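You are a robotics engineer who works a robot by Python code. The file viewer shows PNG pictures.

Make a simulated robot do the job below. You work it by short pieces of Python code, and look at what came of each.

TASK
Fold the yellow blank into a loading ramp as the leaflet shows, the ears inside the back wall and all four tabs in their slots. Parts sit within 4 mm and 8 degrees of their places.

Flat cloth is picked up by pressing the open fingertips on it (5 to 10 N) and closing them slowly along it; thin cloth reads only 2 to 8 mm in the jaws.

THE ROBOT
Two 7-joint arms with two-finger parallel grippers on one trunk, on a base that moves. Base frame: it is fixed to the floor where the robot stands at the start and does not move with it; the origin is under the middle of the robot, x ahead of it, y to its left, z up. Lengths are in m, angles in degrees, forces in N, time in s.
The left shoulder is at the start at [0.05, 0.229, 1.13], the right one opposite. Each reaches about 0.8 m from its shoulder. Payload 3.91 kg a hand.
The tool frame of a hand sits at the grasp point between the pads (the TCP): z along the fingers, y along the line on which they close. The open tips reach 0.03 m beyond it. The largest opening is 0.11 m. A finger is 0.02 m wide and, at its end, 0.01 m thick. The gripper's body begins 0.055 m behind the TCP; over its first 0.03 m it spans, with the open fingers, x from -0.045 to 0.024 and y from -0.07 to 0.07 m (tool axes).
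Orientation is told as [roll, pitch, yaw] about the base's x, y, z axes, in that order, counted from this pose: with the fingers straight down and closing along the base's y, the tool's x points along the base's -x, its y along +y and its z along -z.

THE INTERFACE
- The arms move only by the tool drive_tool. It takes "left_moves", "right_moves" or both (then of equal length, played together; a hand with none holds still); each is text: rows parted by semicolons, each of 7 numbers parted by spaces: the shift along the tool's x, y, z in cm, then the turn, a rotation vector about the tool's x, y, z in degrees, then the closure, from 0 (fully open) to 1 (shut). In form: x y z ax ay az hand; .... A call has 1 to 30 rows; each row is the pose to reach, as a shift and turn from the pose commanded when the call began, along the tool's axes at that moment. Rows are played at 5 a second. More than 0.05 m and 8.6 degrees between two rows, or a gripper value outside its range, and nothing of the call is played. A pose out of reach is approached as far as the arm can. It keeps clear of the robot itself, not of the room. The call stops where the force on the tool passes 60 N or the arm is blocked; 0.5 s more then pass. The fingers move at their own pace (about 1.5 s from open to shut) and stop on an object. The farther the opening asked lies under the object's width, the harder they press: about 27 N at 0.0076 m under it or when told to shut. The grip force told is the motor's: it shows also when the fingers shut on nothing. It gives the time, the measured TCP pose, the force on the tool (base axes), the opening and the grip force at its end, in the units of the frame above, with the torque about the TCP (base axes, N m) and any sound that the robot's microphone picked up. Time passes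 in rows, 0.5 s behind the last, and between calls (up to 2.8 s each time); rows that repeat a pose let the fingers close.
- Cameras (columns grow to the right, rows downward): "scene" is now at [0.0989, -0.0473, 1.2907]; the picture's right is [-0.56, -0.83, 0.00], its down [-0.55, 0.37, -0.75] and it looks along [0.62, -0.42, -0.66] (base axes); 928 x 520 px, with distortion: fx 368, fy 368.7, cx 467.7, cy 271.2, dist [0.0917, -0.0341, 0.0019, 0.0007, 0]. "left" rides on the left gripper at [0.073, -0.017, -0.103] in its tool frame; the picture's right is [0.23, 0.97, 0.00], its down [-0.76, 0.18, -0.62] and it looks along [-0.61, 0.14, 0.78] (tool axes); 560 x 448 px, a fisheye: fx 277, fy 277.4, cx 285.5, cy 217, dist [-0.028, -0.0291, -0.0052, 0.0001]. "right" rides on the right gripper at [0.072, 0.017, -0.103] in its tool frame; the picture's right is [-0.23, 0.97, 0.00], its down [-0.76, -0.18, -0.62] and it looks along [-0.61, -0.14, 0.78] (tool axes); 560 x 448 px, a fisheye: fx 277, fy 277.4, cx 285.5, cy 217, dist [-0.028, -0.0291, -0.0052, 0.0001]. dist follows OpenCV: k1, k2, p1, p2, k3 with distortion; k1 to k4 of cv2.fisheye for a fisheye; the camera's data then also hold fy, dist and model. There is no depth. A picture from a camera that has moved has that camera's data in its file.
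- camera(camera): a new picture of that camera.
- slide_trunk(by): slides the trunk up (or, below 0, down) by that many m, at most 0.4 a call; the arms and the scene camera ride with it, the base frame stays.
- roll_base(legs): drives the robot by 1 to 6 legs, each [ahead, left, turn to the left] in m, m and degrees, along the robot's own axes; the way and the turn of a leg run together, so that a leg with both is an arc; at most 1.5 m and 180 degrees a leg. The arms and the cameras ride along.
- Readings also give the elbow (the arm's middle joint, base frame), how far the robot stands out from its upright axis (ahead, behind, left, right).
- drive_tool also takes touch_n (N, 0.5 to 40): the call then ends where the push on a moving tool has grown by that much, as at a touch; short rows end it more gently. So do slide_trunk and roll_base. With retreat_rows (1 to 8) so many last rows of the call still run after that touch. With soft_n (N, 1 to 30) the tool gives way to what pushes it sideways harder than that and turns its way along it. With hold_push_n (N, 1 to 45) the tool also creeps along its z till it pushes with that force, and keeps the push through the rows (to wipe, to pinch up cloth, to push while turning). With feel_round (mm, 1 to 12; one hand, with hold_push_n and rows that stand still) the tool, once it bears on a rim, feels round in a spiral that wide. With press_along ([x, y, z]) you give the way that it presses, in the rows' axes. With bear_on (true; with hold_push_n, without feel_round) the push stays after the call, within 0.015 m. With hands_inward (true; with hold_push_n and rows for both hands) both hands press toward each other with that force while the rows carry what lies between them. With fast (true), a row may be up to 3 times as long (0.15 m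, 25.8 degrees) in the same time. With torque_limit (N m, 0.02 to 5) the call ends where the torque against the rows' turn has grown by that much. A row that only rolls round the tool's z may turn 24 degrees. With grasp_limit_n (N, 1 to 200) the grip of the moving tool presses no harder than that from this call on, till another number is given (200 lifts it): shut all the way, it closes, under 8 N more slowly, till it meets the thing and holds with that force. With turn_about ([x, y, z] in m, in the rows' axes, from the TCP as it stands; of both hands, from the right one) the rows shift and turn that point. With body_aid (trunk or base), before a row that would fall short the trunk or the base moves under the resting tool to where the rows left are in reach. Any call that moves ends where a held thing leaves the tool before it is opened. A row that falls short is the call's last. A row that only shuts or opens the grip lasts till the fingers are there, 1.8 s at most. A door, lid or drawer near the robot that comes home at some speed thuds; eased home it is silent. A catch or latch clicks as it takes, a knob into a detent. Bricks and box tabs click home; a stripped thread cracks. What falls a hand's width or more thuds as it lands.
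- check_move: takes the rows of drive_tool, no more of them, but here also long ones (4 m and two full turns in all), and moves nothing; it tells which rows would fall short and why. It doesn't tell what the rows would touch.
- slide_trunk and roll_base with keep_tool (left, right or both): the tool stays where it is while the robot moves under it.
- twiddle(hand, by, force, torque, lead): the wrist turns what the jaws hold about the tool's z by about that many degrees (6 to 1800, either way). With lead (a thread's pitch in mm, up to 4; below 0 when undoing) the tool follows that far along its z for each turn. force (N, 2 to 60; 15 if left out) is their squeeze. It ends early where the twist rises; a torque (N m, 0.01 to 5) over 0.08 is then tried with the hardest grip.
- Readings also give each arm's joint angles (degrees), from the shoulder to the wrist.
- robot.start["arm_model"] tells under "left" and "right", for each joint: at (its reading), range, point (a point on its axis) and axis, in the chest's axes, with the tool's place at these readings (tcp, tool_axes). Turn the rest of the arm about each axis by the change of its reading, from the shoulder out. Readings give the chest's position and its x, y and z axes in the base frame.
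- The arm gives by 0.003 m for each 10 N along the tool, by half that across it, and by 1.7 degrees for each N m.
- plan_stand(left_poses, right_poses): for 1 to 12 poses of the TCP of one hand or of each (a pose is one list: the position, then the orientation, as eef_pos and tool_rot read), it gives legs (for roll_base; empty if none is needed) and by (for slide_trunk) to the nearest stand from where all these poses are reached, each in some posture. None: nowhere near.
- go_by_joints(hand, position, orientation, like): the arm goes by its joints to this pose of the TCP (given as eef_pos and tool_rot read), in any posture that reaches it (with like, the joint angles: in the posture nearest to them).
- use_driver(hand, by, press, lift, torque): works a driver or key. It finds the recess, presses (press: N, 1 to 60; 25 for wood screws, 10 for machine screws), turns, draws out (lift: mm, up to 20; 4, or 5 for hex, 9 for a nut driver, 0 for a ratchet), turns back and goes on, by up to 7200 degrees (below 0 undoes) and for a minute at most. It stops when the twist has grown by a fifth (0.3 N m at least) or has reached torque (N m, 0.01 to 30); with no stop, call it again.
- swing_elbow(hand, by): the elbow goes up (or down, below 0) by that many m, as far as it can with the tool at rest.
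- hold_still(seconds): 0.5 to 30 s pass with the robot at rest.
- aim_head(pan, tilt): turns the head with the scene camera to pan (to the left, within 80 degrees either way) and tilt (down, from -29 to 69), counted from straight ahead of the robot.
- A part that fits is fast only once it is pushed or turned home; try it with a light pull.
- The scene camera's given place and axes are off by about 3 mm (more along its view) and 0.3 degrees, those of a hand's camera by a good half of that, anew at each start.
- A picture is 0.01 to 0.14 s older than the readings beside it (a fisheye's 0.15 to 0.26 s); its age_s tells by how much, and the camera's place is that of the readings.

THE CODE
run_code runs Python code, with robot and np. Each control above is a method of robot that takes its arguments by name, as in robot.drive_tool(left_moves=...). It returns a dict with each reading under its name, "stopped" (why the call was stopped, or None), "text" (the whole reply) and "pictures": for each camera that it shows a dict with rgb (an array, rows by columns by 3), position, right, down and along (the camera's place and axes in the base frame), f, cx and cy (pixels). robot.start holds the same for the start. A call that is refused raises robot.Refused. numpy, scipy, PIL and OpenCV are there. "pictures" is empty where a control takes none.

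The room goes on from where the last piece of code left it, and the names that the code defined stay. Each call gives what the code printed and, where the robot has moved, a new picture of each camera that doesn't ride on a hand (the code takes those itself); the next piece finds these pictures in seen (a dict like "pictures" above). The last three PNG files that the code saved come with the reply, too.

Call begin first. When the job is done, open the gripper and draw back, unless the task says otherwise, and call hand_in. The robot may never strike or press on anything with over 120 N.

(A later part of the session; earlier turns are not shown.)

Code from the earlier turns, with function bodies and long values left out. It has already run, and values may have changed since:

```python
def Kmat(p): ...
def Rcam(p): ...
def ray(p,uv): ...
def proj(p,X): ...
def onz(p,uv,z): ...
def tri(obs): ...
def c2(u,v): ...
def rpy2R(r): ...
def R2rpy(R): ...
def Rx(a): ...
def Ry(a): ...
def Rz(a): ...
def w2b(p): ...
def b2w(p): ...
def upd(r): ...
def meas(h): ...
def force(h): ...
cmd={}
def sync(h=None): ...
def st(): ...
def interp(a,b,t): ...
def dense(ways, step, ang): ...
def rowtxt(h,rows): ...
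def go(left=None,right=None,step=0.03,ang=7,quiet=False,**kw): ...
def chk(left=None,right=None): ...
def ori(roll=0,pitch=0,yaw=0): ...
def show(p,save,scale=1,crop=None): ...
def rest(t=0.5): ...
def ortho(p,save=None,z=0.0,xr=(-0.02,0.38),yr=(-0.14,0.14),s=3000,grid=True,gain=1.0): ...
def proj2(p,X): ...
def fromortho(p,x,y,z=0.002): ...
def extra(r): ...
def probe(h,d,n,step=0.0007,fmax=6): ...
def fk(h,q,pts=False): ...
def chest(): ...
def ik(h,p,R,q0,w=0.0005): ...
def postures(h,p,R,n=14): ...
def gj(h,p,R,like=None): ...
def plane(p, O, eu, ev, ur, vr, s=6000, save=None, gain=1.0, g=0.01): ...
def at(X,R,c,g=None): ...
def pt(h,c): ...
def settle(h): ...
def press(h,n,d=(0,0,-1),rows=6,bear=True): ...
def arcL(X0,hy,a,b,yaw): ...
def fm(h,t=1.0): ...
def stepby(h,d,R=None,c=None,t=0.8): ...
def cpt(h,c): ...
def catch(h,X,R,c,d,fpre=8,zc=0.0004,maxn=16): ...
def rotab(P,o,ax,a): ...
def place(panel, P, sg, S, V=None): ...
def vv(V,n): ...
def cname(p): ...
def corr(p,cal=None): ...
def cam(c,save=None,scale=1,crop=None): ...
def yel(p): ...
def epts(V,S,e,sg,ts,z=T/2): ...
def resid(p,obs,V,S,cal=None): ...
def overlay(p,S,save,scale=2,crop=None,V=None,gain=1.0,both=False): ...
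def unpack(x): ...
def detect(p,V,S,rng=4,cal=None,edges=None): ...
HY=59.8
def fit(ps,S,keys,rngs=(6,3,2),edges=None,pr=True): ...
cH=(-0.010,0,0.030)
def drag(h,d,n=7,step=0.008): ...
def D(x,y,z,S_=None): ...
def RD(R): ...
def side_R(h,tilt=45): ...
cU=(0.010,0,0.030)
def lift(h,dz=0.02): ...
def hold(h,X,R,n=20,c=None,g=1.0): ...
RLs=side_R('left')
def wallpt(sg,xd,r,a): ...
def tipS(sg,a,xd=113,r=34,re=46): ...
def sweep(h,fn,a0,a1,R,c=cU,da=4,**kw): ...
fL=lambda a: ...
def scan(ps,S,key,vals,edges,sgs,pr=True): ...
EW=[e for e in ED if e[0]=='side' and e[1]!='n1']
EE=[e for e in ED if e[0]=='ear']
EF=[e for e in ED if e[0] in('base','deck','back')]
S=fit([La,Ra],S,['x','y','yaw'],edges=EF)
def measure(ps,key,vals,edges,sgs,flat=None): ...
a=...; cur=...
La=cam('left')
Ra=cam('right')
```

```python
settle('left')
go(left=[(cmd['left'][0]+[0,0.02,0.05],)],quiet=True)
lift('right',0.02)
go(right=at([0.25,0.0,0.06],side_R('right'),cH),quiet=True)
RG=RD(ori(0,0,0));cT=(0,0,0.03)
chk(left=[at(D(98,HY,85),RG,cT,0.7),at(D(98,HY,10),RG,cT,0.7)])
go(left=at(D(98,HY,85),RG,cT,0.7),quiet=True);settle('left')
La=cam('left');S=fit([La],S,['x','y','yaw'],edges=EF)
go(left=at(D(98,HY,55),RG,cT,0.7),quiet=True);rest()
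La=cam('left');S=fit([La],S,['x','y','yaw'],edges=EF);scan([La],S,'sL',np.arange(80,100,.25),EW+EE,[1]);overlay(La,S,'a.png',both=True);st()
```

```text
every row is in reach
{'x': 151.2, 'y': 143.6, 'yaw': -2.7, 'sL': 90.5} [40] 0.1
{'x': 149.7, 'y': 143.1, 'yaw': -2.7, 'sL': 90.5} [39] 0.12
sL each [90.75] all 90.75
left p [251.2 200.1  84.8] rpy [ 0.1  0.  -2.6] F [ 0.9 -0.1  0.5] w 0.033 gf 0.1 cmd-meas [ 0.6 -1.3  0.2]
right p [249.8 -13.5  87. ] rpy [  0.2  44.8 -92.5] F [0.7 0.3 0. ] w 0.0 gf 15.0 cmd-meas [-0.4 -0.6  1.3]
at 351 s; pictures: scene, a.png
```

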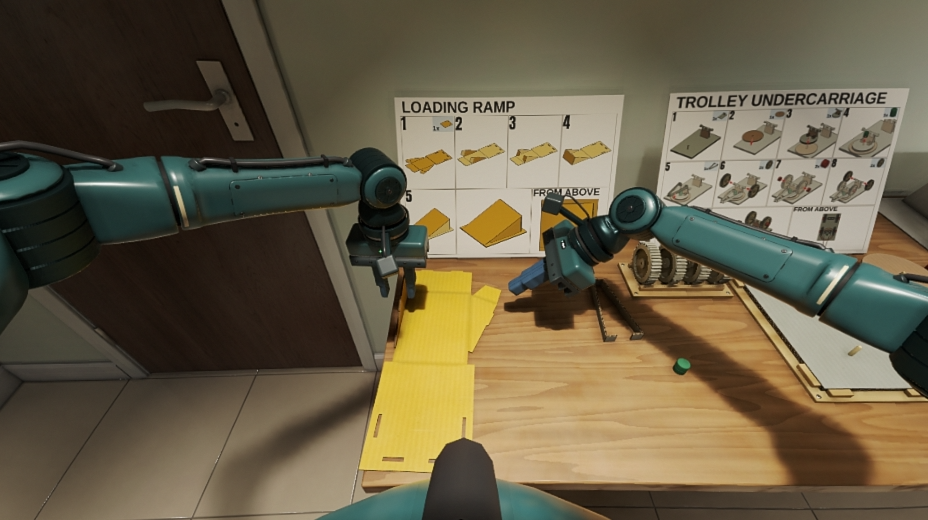

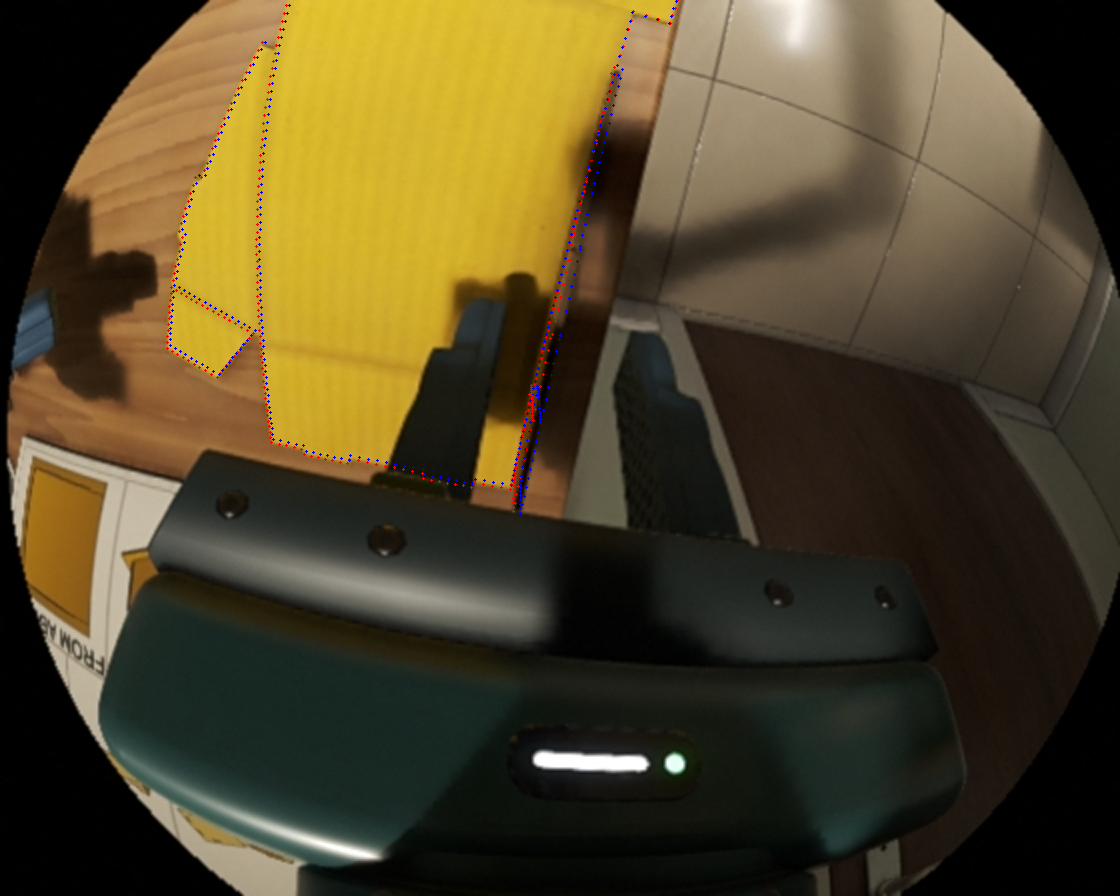

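```python
go(right=at([0.26,-0.085,0.04],Rx(45)@ori(0,0,-90),cH),quiet=True)
go(left=at(D(98,HY,11),RG,cT,0.7),quiet=True)
go(left=[(None,None,0.85),(None,None,0.9)],quiet=True)
go(left=[(None,None,1.0)]*2,grasp_limit_n=20)
def rigid(pose,o,R,t=(0,0,0)):
    o=np.array(o);return (o+R@(pose[0]-o)+np.array(t),R@pose[1])
G0=cmd['left'];o=D(0,72,0)
Snew=dict(S,x=150,y=72,yaw=0.)
def carry(tilt,dz):
    a=rigid(G0,o,Rz(-S['yaw']));return rigid((a[0]+D(0,72,0,Snew)-o,a[1]),D(0,72,0,Snew),Rx(-tilt),(0,0,dz))
go(left=[rigid(G0,o,Rz(S['yaw'])@Rx(-10)@Rz(-S['yaw']),(0,0,0.003)),carry(22,0.003)],step=0.012,ang=3)
rest();La=cam('left','left.png',2);Ra=cam('right','right.png',2)
```

```text
left p [248.1 198.4  40.7] rpy [ 0.  -0.1 -2.2] F [-0.3  0.2  0.1] w 0.0029 gf 16.9 cmd-meas [ 2.3 -0.2  0.3]
right p [258.4 -98.6  68.5] rpy [  0.2  44.8 -90.1] F [ 0.3 -0.2 -0.4] w 0.0 gf 14.5 cmd-meas [ 1.6 -0.6 -0.2]
left p [246.  147.6  43.7] rpy [-22.1  -0.4   0.3] F [-0.7  0.1 -0.8] w 0.0029 gf 16.6 cmd-meas [2.  0.5 1.9]
right p [258.5 -98.6  68.5] rpy [  0.2  44.8 -90.1] F [0.2 0.1 0.1] w 0.0 gf 14.4 cmd-meas [ 1.5 -0.5 -0.2]
at 358 s; pictures: scene, left.png, right.png
```

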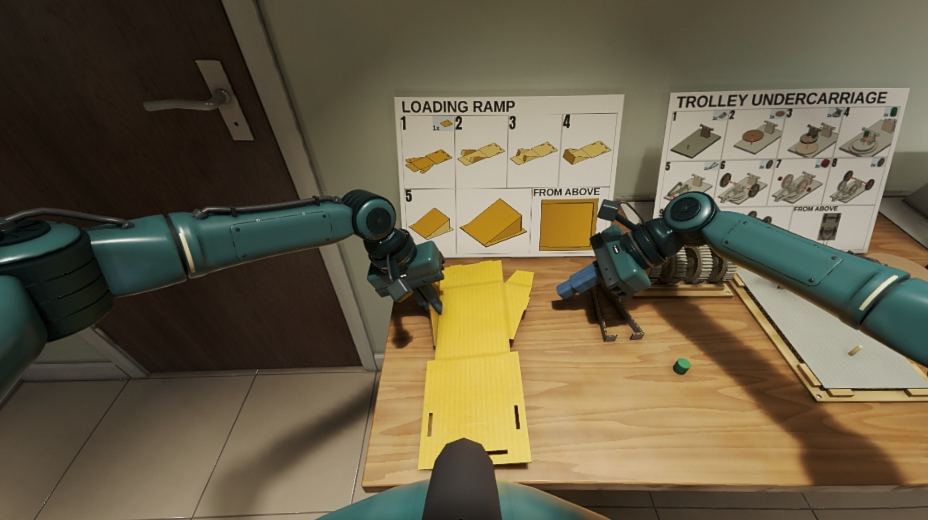

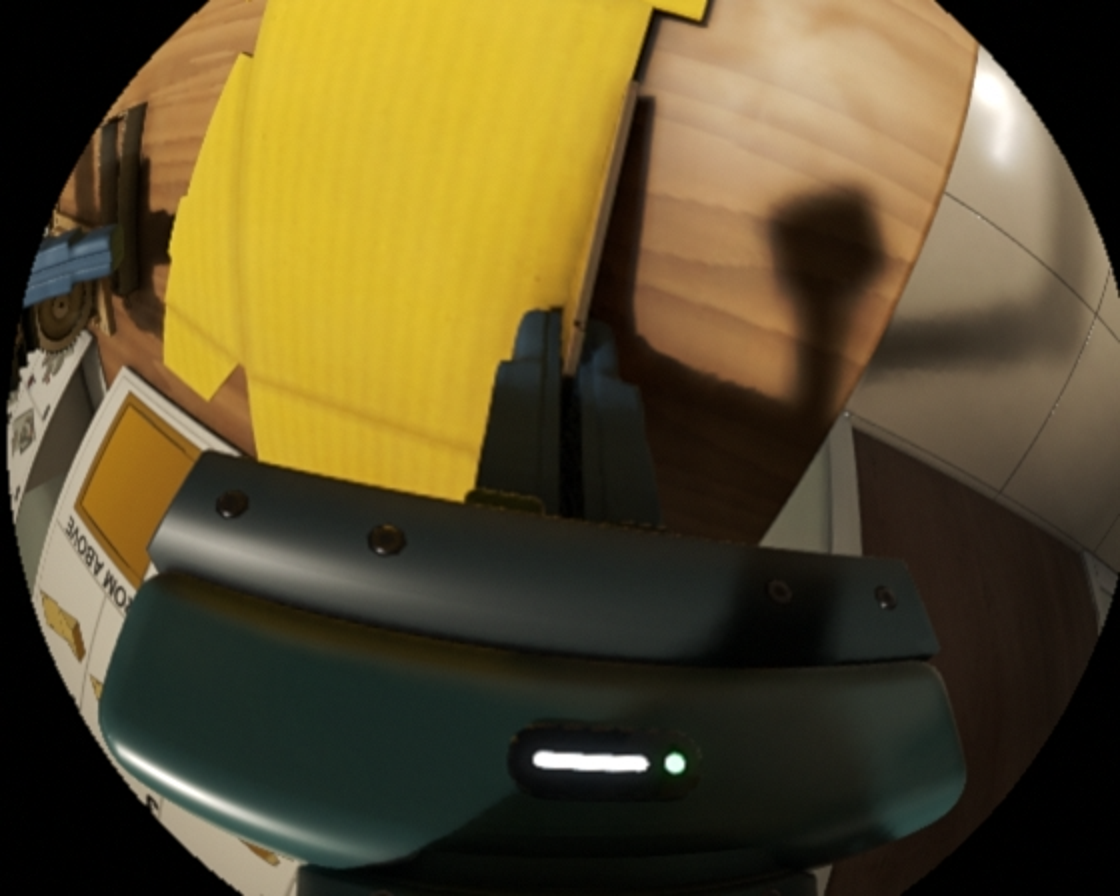

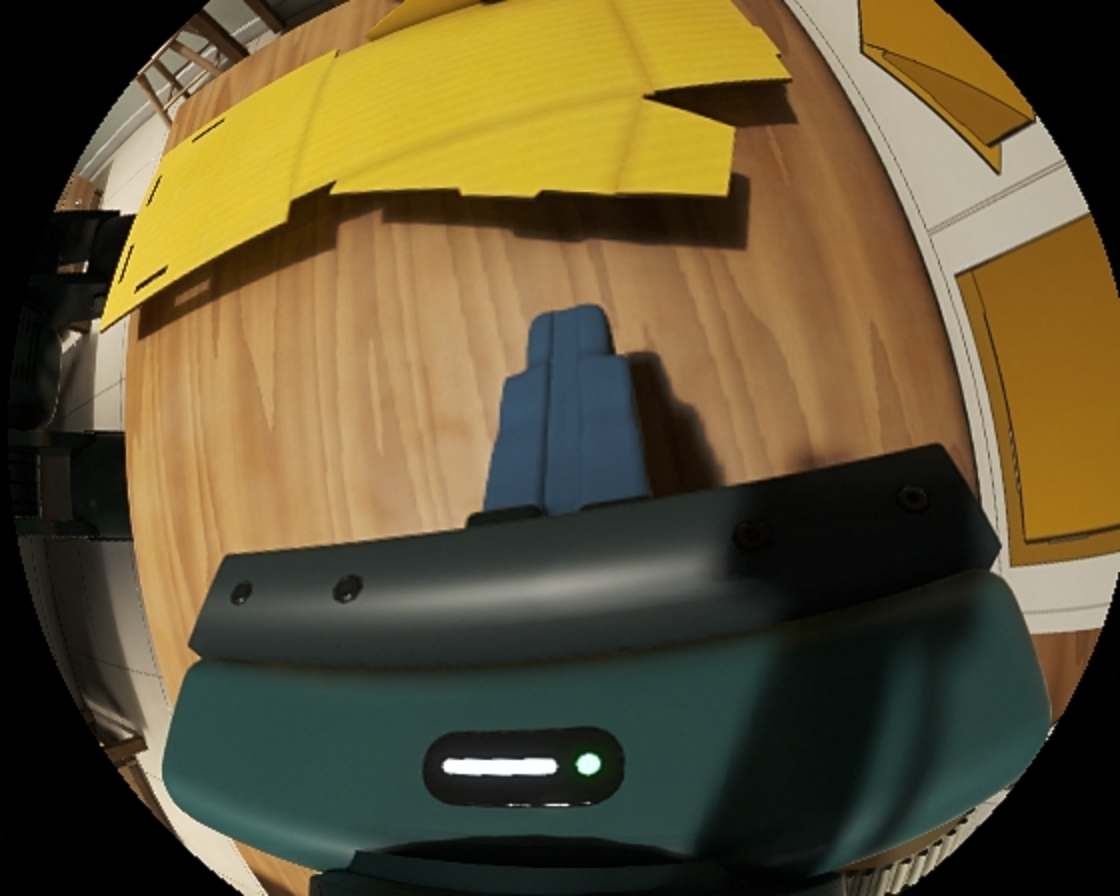

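```python
def triW(obs):
    X,e=tri([(corr(p),(u/s-0.25*(s>1),v/s-0.25*(s>1))) for p,(u,v),s in obs]);print(np.round(b2w(X)*1000,1),e);return b2w(X)
X=triW([(Ra,(728,196),2),(La,(164,361),2)]);triW([(Ra,(734,128),2),(La,(209,401),2)]);triW([(Ra,(333,192),2),(La,(240,54),2)]);
```

```text
[313.6 -40.3  42.9] [array([-1.1,  0.8]), array([-0. ,  0.9])]
[325.7 -10.1  37.2] [array([-0.3,  0.3]), array([-0. ,  0.3])]
[176.2   9.2  32.5] [array([-1. ,  0.4]), array([0.3, 0.9])]
at 358 s; pictures: none, as the robot has not moved
```

```python
Sold=dict(S);tilt_lo=carry(16.5,0.0015)
S=dict(Snew);RRs=side_R('right');fR=lambda a:tipS(-1,a)
settle('right')
X=fR(31);print(X)
go(right=[at(X+[0,-0.035,0.002],RRs,cU),at(X+[0,0,0.001],RRs,cU)],quiet=True,step=0.015);print(pt('right',cU),force('right'))
go(left=tilt_lo,step=0.005,ang=1.5,quiet=True)
go(left=[(None,None,0.9),(None,None,0.8),(None,None,0.72)],grasp_limit_n=200,quiet=True)
p,R=cmd['left'];go(left=(p-R[:,2]*0.06,),step=0.015)
rest();La=cam('left','left.png',2);Ra=cam('right','right.png',2)
```

```text
[ 0.263  -0.0194  0.0154]
[ 0.2635 -0.021   0.0167] [-0.3116  0.3208  0.1   ]
left p [247.7 160.2 100.5] rpy [-16.4  -0.3   0.4] F [ 0.  -0.4 -0.9] w 0.0306 gf 0.1 cmd-meas [0.3 0.8 1.3]
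right p [262.1 -48.8  30.9] rpy [  0.2  45.1 -89.8] F [ 0.4 -0.4 -0.5] w 0.0 gf 14.1 cmd-meas [ 0.9  1.2 -0.4]
at 364 s; pictures: scene, left.png, right.png
```

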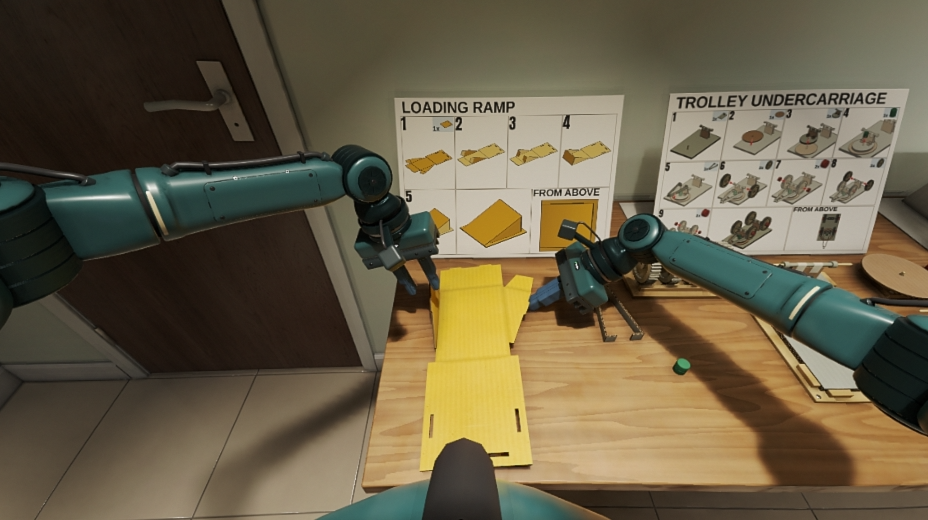

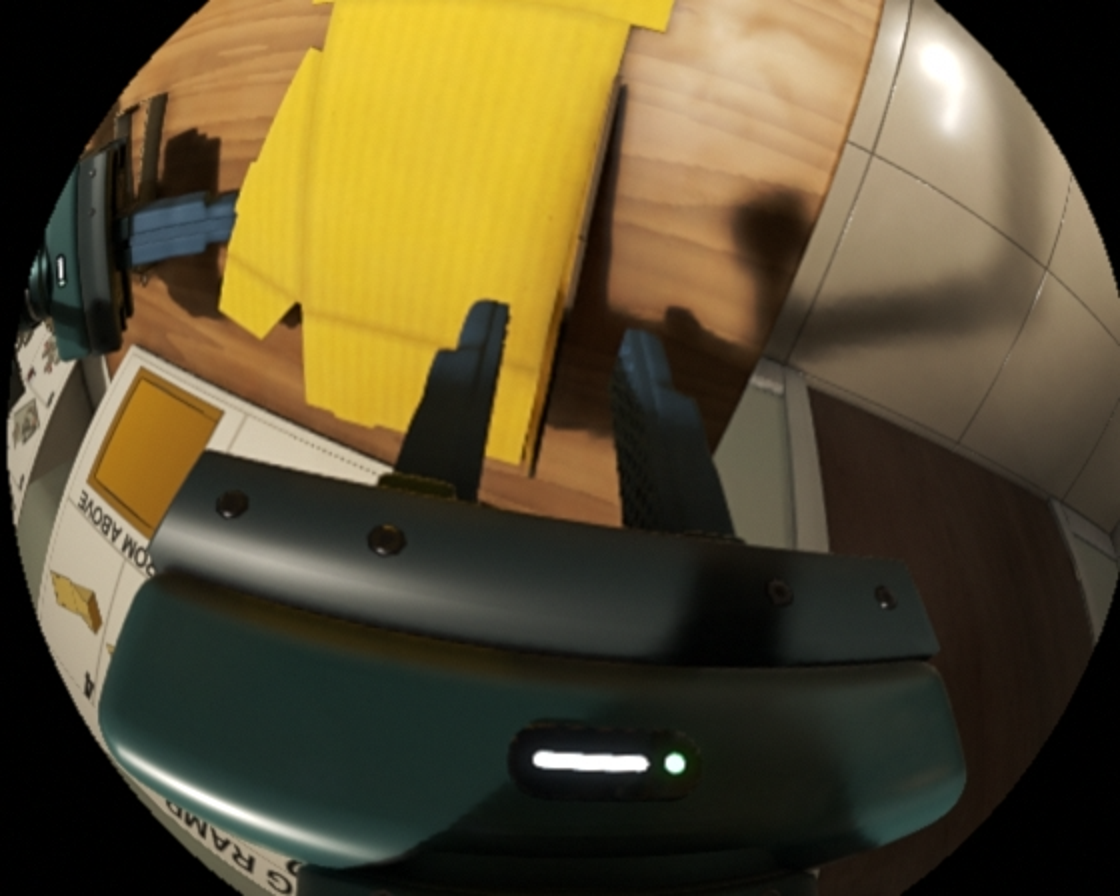

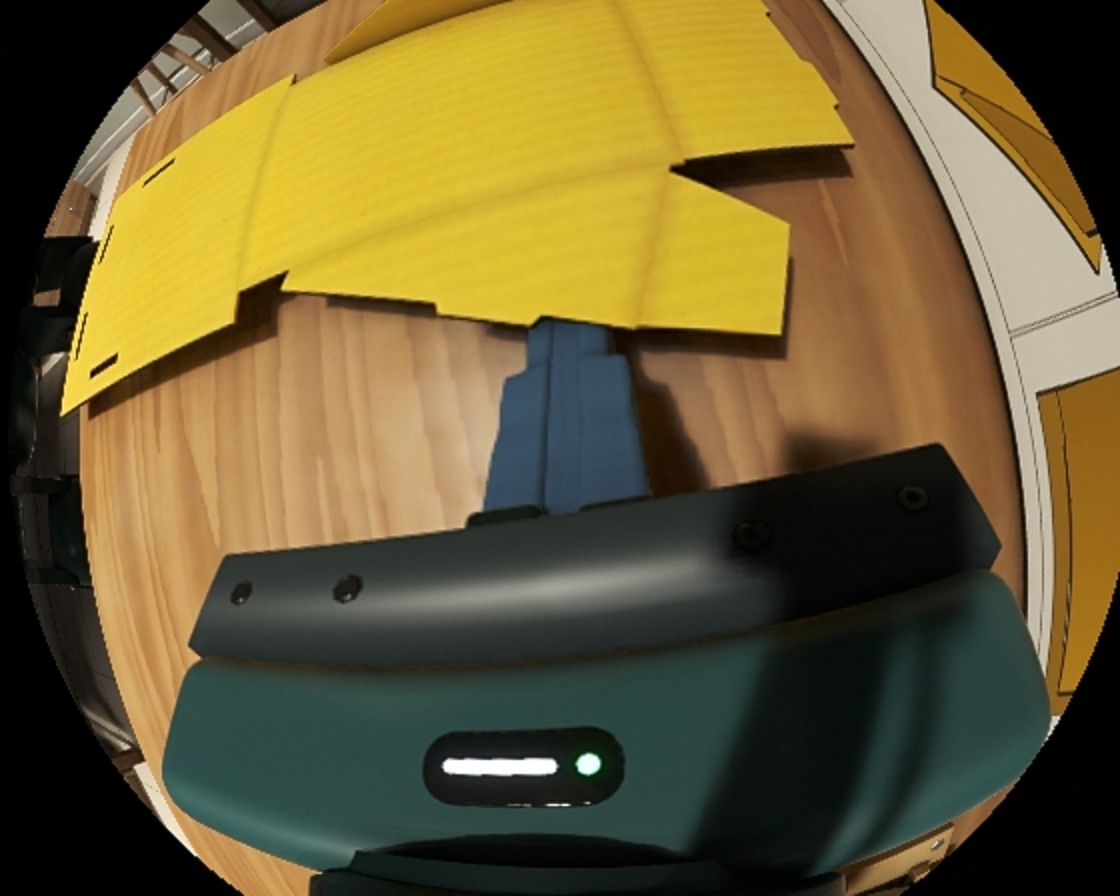

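```python
RLh=side_R('left',35)
go(left=[(cmd['left'][0]+[0,0,0.03],None,1.0),at(D(85,5,75),RLh,cH,1.0)],quiet=True)
settle('left')
go(left=at(D(85,5,22),RLh,cH,1.0),quiet=True)
go(left=[at(D(85,5,13),RLh,cH),at(D(85,1,7),RLh,cH)],step=0.003)
La=cam('left','left.png',2);Ra=cam('right','right.png',2)
```

```text
left p [236.2  82.5  38.5] rpy [-0.1 34.6 89.4] F [-1.2  2.1  3.7] w 0.0 gf 20.9 cmd-meas [-1.2 -0.5 -1.2]
right p [262.2 -49.4  30.6] rpy [  0.1  45.  -89.8] F [ 0.6 -1.1 -0.8] w 0.0 gf 14.5 cmd-meas [ 0.8  1.8 -0.1]
at 370 s; pictures: scene, left.png, right.png
```

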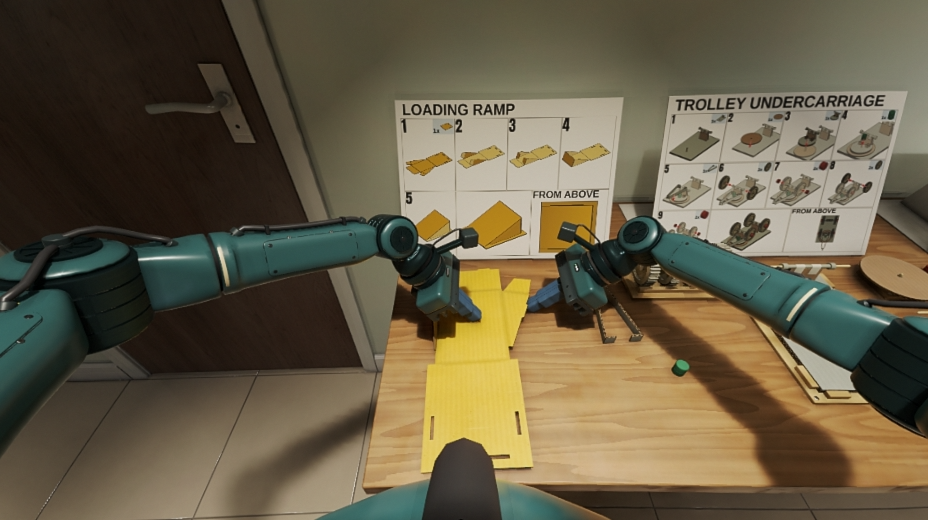

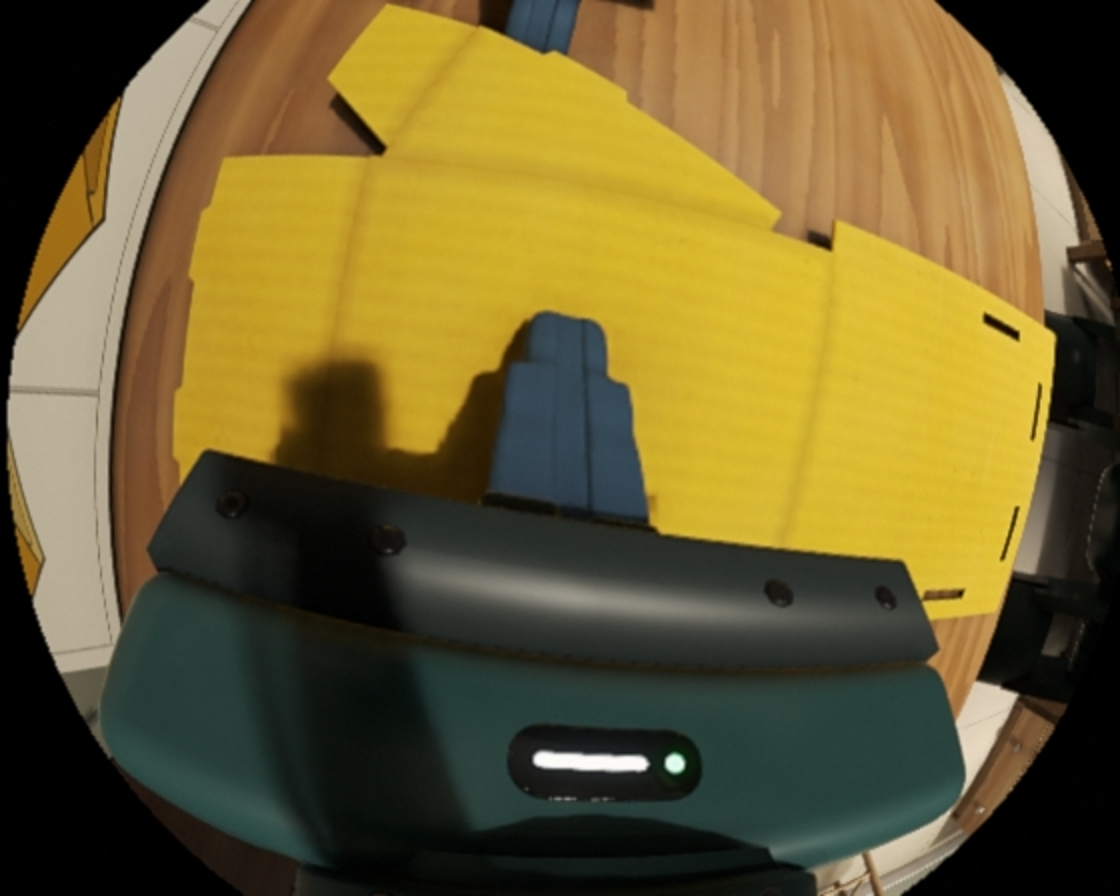

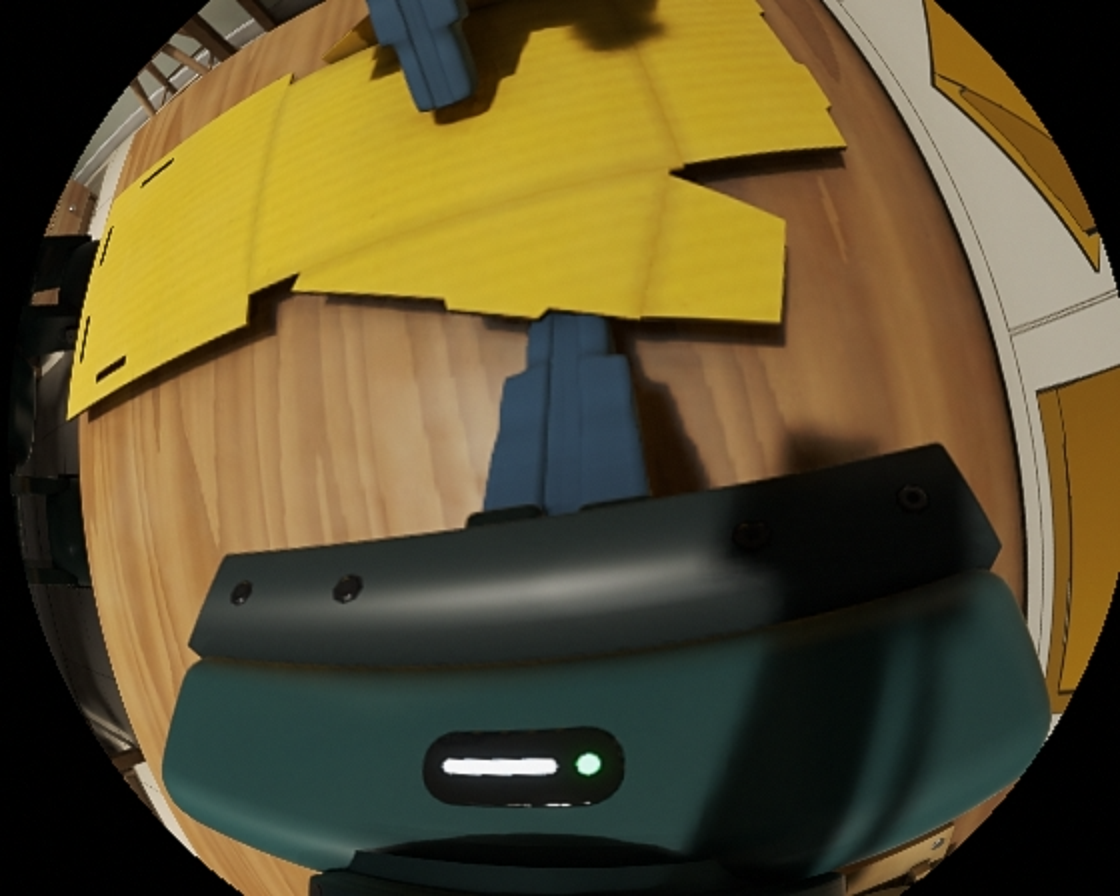

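```python
pr=cmd['right'][0]
go(left=[at(D(85,-1,5),RLh,cH),at(D(85,-2,2.5),RLh,cH)],right=[(pr+[0,0.004,0.0005],),(pr+[0,0.008,0.002],)],step=0.001)
press('left',20);st()
La=cam('left');Ra=cam('right')
S=fit([Ra],S,['x','y','yaw'],rngs=(10,5,2),edges=EF);S['sR']=scan([Ra],S,'sR',np.arange(0,70,.5),EW+EE,[-1])
overlay(Ra,S,'a.png');overlay(La,fit([La],S,['x','y','yaw'],edges=EF),'b.png');
```

```text
left p [236.3  79.6  35.2] rpy [-0.2 34.6 89.5] F [-0.1  4.2  3.7] w 0.0 gf 21.7 cmd-meas [-1.3 -0.6 -2.4]
right p [264.  -41.7  31.4] rpy [  0.1  44.9 -89.8] F [-0.1 -4.  -0.9] w 0.0 gf 14.5 cmd-meas [-1.   2.1  1.1]
left p [236.6  79.9  34. ] rpy [-0.5 35.  89.4] F [-3.   4.9 19.7] w 0.0 gf 20.6 cmd-meas [0. 0. 0.]
right p [263.2 -39.2  31.2] rpy [  0.3  45.  -89.7] F [ 1.5 -2.2 -0.9] w 0.0 gf 14.3 cmd-meas [-0.2 -0.5  1.3]
{'x': 152.6, 'y': 76.2, 'yaw': 2.6, 'sL': 90.5} [146] 0.46
sR each [32.5] all 32.5
{'x': 147.1, 'y': 75.8, 'yaw': 2.8, 'sL': 90.5, 'sR': 32.5} [126] 0.59
at 374 s; pictures: scene, a.png, b.png
```

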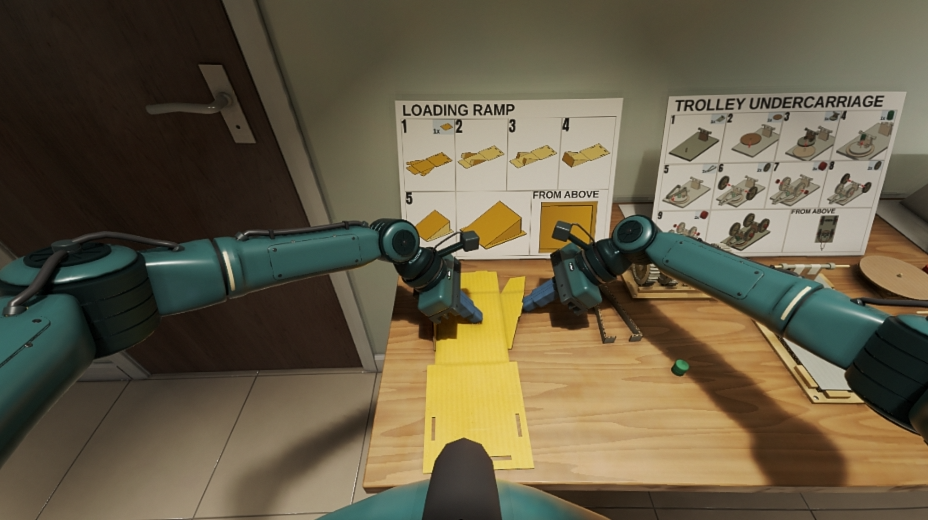

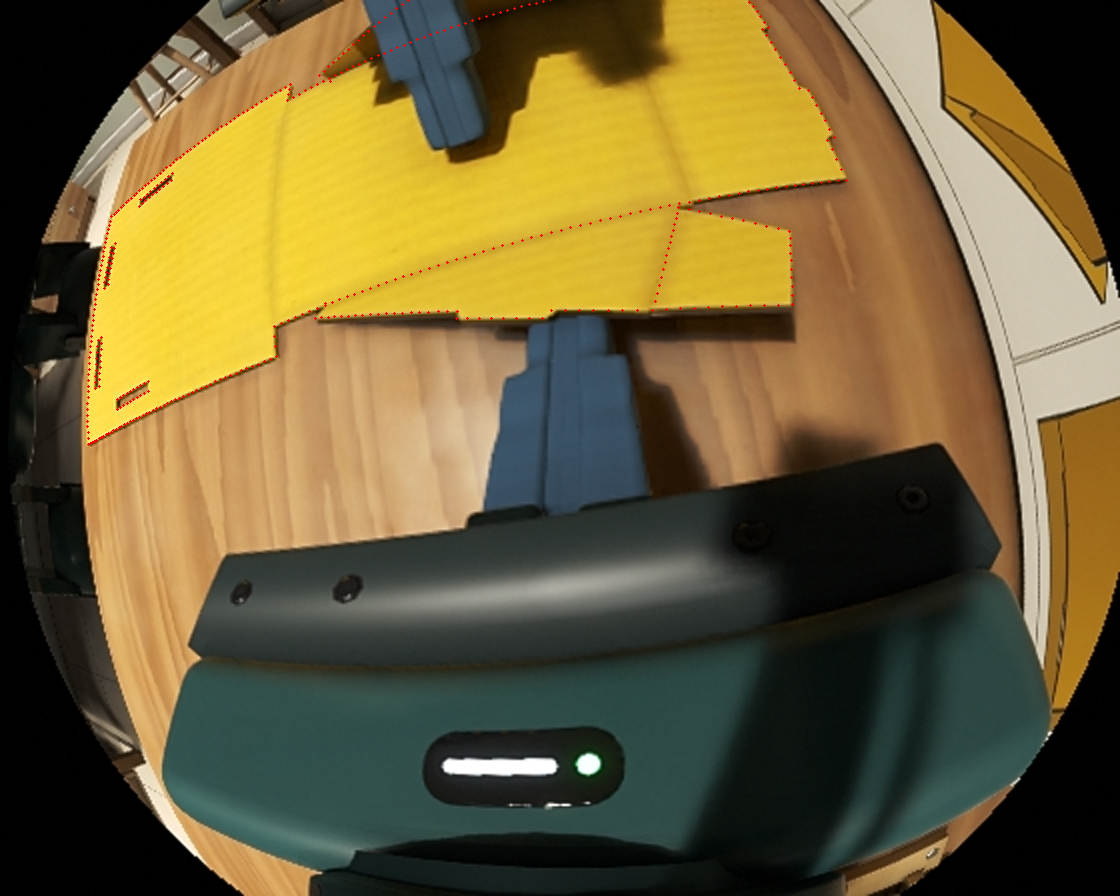

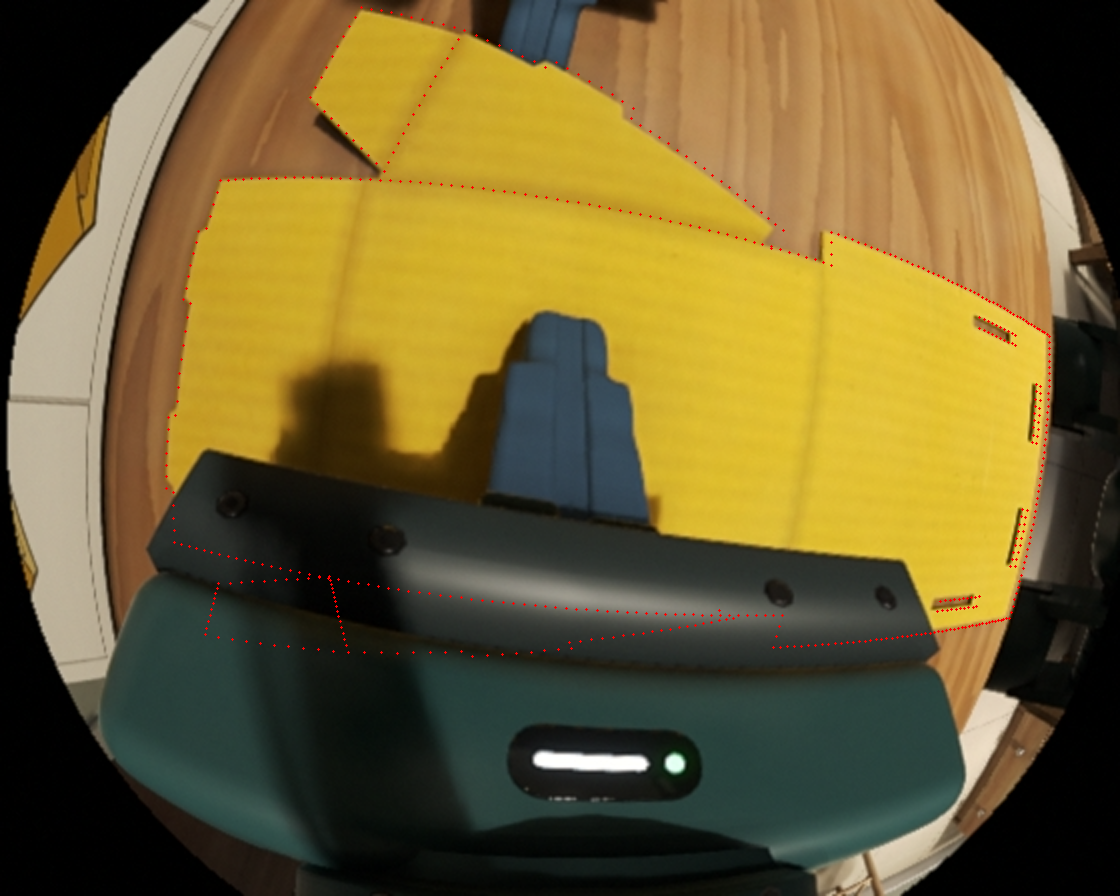

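```python
RRs=side_R('right');print(pt('right',cU),fR(32),fR(40))
sweep('right',fR,36,60,RRs,da=3);sweep('right',fR,60,114,RRs)
La=cam('left');Ra=cam('right')
a=measure([La,Ra],'sR',np.arange(95,125,.25),EW+EE,[-1])
overlay(Ra,dict(fit([Ra],S,['x','y','yaw'],edges=EF),sR=a),'a.png');overlay(La,dict(fit([La],S,['x','y','yaw'],edges=EF),sR=a),'b.png');
```

```text
[ 0.2632 -0.0109  0.0171] [ 0.2696 -0.0096  0.0161] [ 0.2695 -0.006   0.0214]
60 tip [268.6   3.4  30.9] err [-0.4 -0.1  0.8] F [ 0.9 -2.8 -0.8]
114 tip [267.3  34.1  33.9] err [-0.4 -0.2  1. ] F [ 0.1 -1.6  0.4]
sR [(116.25, 147.6, 75.3, 3.0), (116.0, 151.9, 74.7, 2.8)]
{'x': 151.9, 'y': 74.7, 'yaw': 2.8, 'sL': 90.5, 'sR': 32.5} [175] 0.22
{'x': 147.6, 'y': 75.3, 'yaw': 3.0, 'sL': 90.5, 'sR': 32.5} [122] 0.68
at 380 s; pictures: scene, a.png, b.png
```

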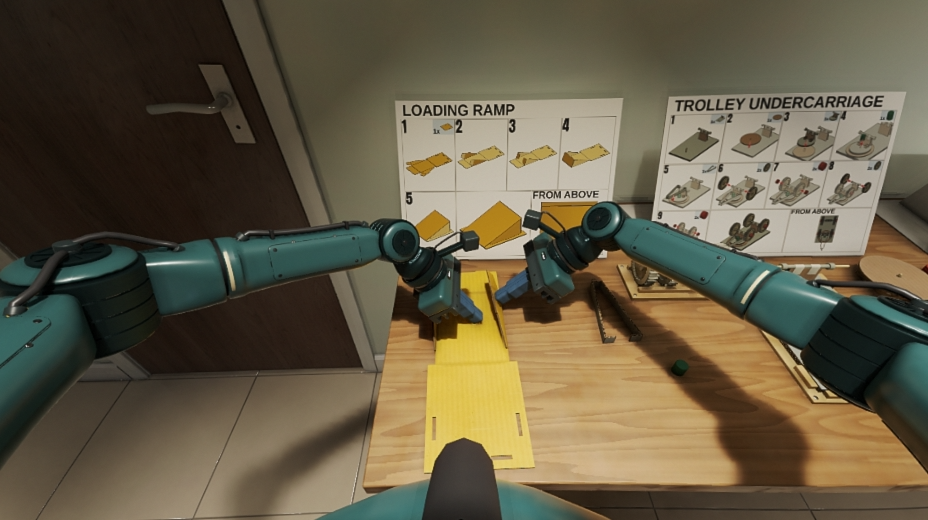

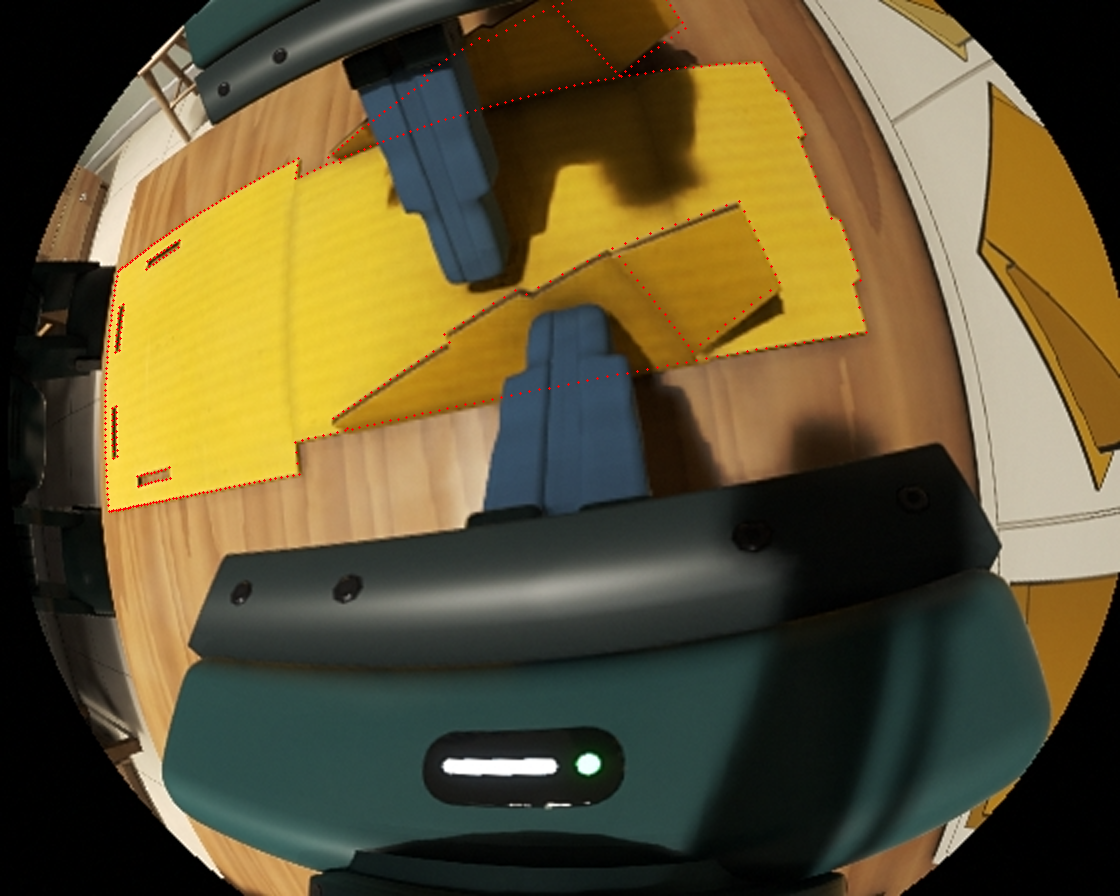

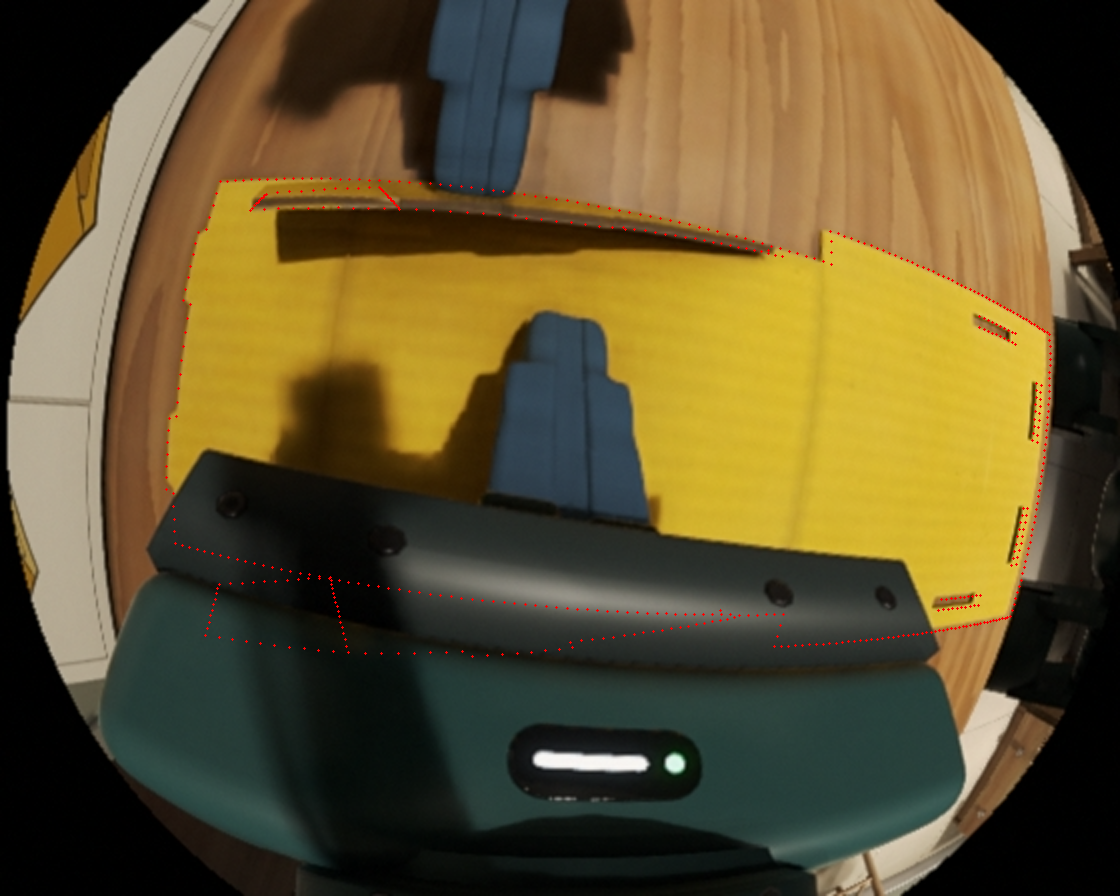

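```python
sweep('right',fR,114,109,RRs)
a=measure([cam('left'),cam('right')],'sR',np.arange(95,125,.25),EW+EE,[-1])
print(fm('right',30))
a=measure([cam('left'),cam('right')],'sR',np.arange(95,125,.25),EW+EE,[-1])
sweep('right',fR,109,68,RRs)
La=cam('left');Ra=cam('right')
S['sR']=measure([La,Ra],'sR',np.arange(75,100,.25),EW+EE,[-1])
```

```text
109 tip [267.7  31.5  34.6] err [-0.   0.   0.8] F [ 0.5 -1.3  1.5]
sR [(109.75, 149.2, 76.5, 3.3), (111.75, 153.1, 75.3, 2.8)]
[ 1.4764 -0.6857  0.8   ]
sR [(110.5, 149.4, 76.1, 3.3), (112.5, 153.3, 74.8, 2.9)]
68 tip [268.7   5.6  32.6] err [-0.1 -2.   0.3] F [-0.3 -0.3  0. ]
sR [(88.5, 149.1, 74.3, 3.0), (86.75, 154.0, 74.5, 3.0)]
at 415 s; pictures: scene
```

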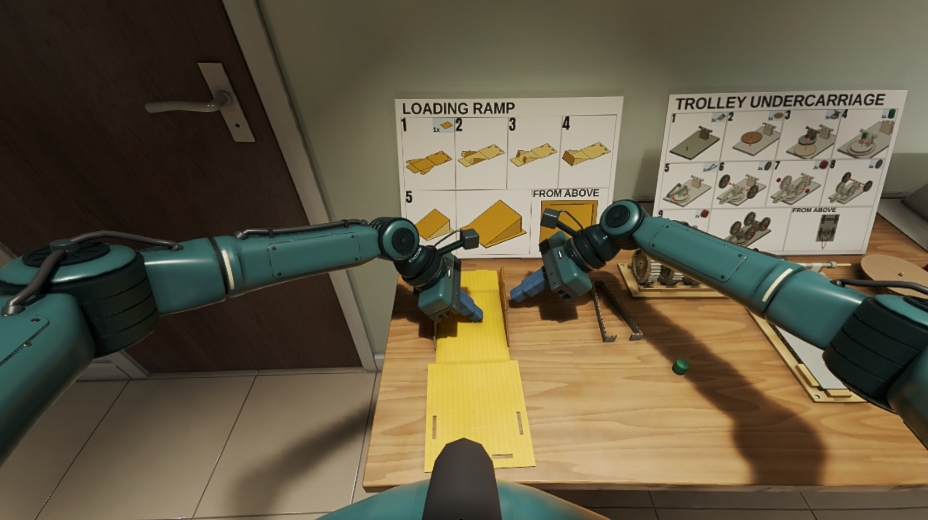

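```python
sweep('right',fR,68,110.5,RRs);cur=110.5
for i in range(3):
    a=measure([cam('left'),cam('right')],'sR',np.arange(100,125,.25),EW+EE,[-1])
    if a>112.9: break
    sweep('right',fR,cur,cur+113.6-a,RRs);cur+=113.6-a
print(fm('right',30))
a=measure([cam('left'),cam('right')],'sR',np.arange(95,125,.25),EW+EE,[-1])
sweep('right',fR,cur,68,RRs)
La=cam('left');Ra=cam('right')
S['sR']=measure([La,Ra],'sR',np.arange(75,100,.25),EW+EE,[-1])
S=fit([Ra],S,['x','y','yaw'],edges=EF);overlay(Ra,S,'a.png',both=True);
```

```text
110.5 tip [268.2  30.7  33.3] err [ 0.5 -1.6 -0.2] F [-0.6 -1.4  1.3]
sR [(113.0, 149.1, 74.2, 3.1), (112.75, 153.6, 73.6, 2.9)]
111.225 tip [268.2  33.   33.5] err [0.5 0.3 0.1] F [-0.9 -1.2  1.9]
sR [(114.5, 149.2, 74.2, 3.0), (114.25, 153.2, 74.9, 2.8)]
[-0.5391 -2.2692  0.4   ]
sR [(114.25, 151.0, 75.1, 3.2), (114.25, 153.4, 74.6, 2.8)]
68 tip [269.5   7.2  31.6] err [ 0.6 -0.5 -0.7] F [-0.2 -0.5 -0.2]
sR [(89.5, 150.9, 75.3, 3.4), (89.25, 153.7, 74.9, 2.9)]
{'x': 153.7, 'y': 74.9, 'yaw': 2.9, 'sL': 90.5, 'sR': 89.4} [163] 0.28
at 453 s; pictures: scene, a.png
```

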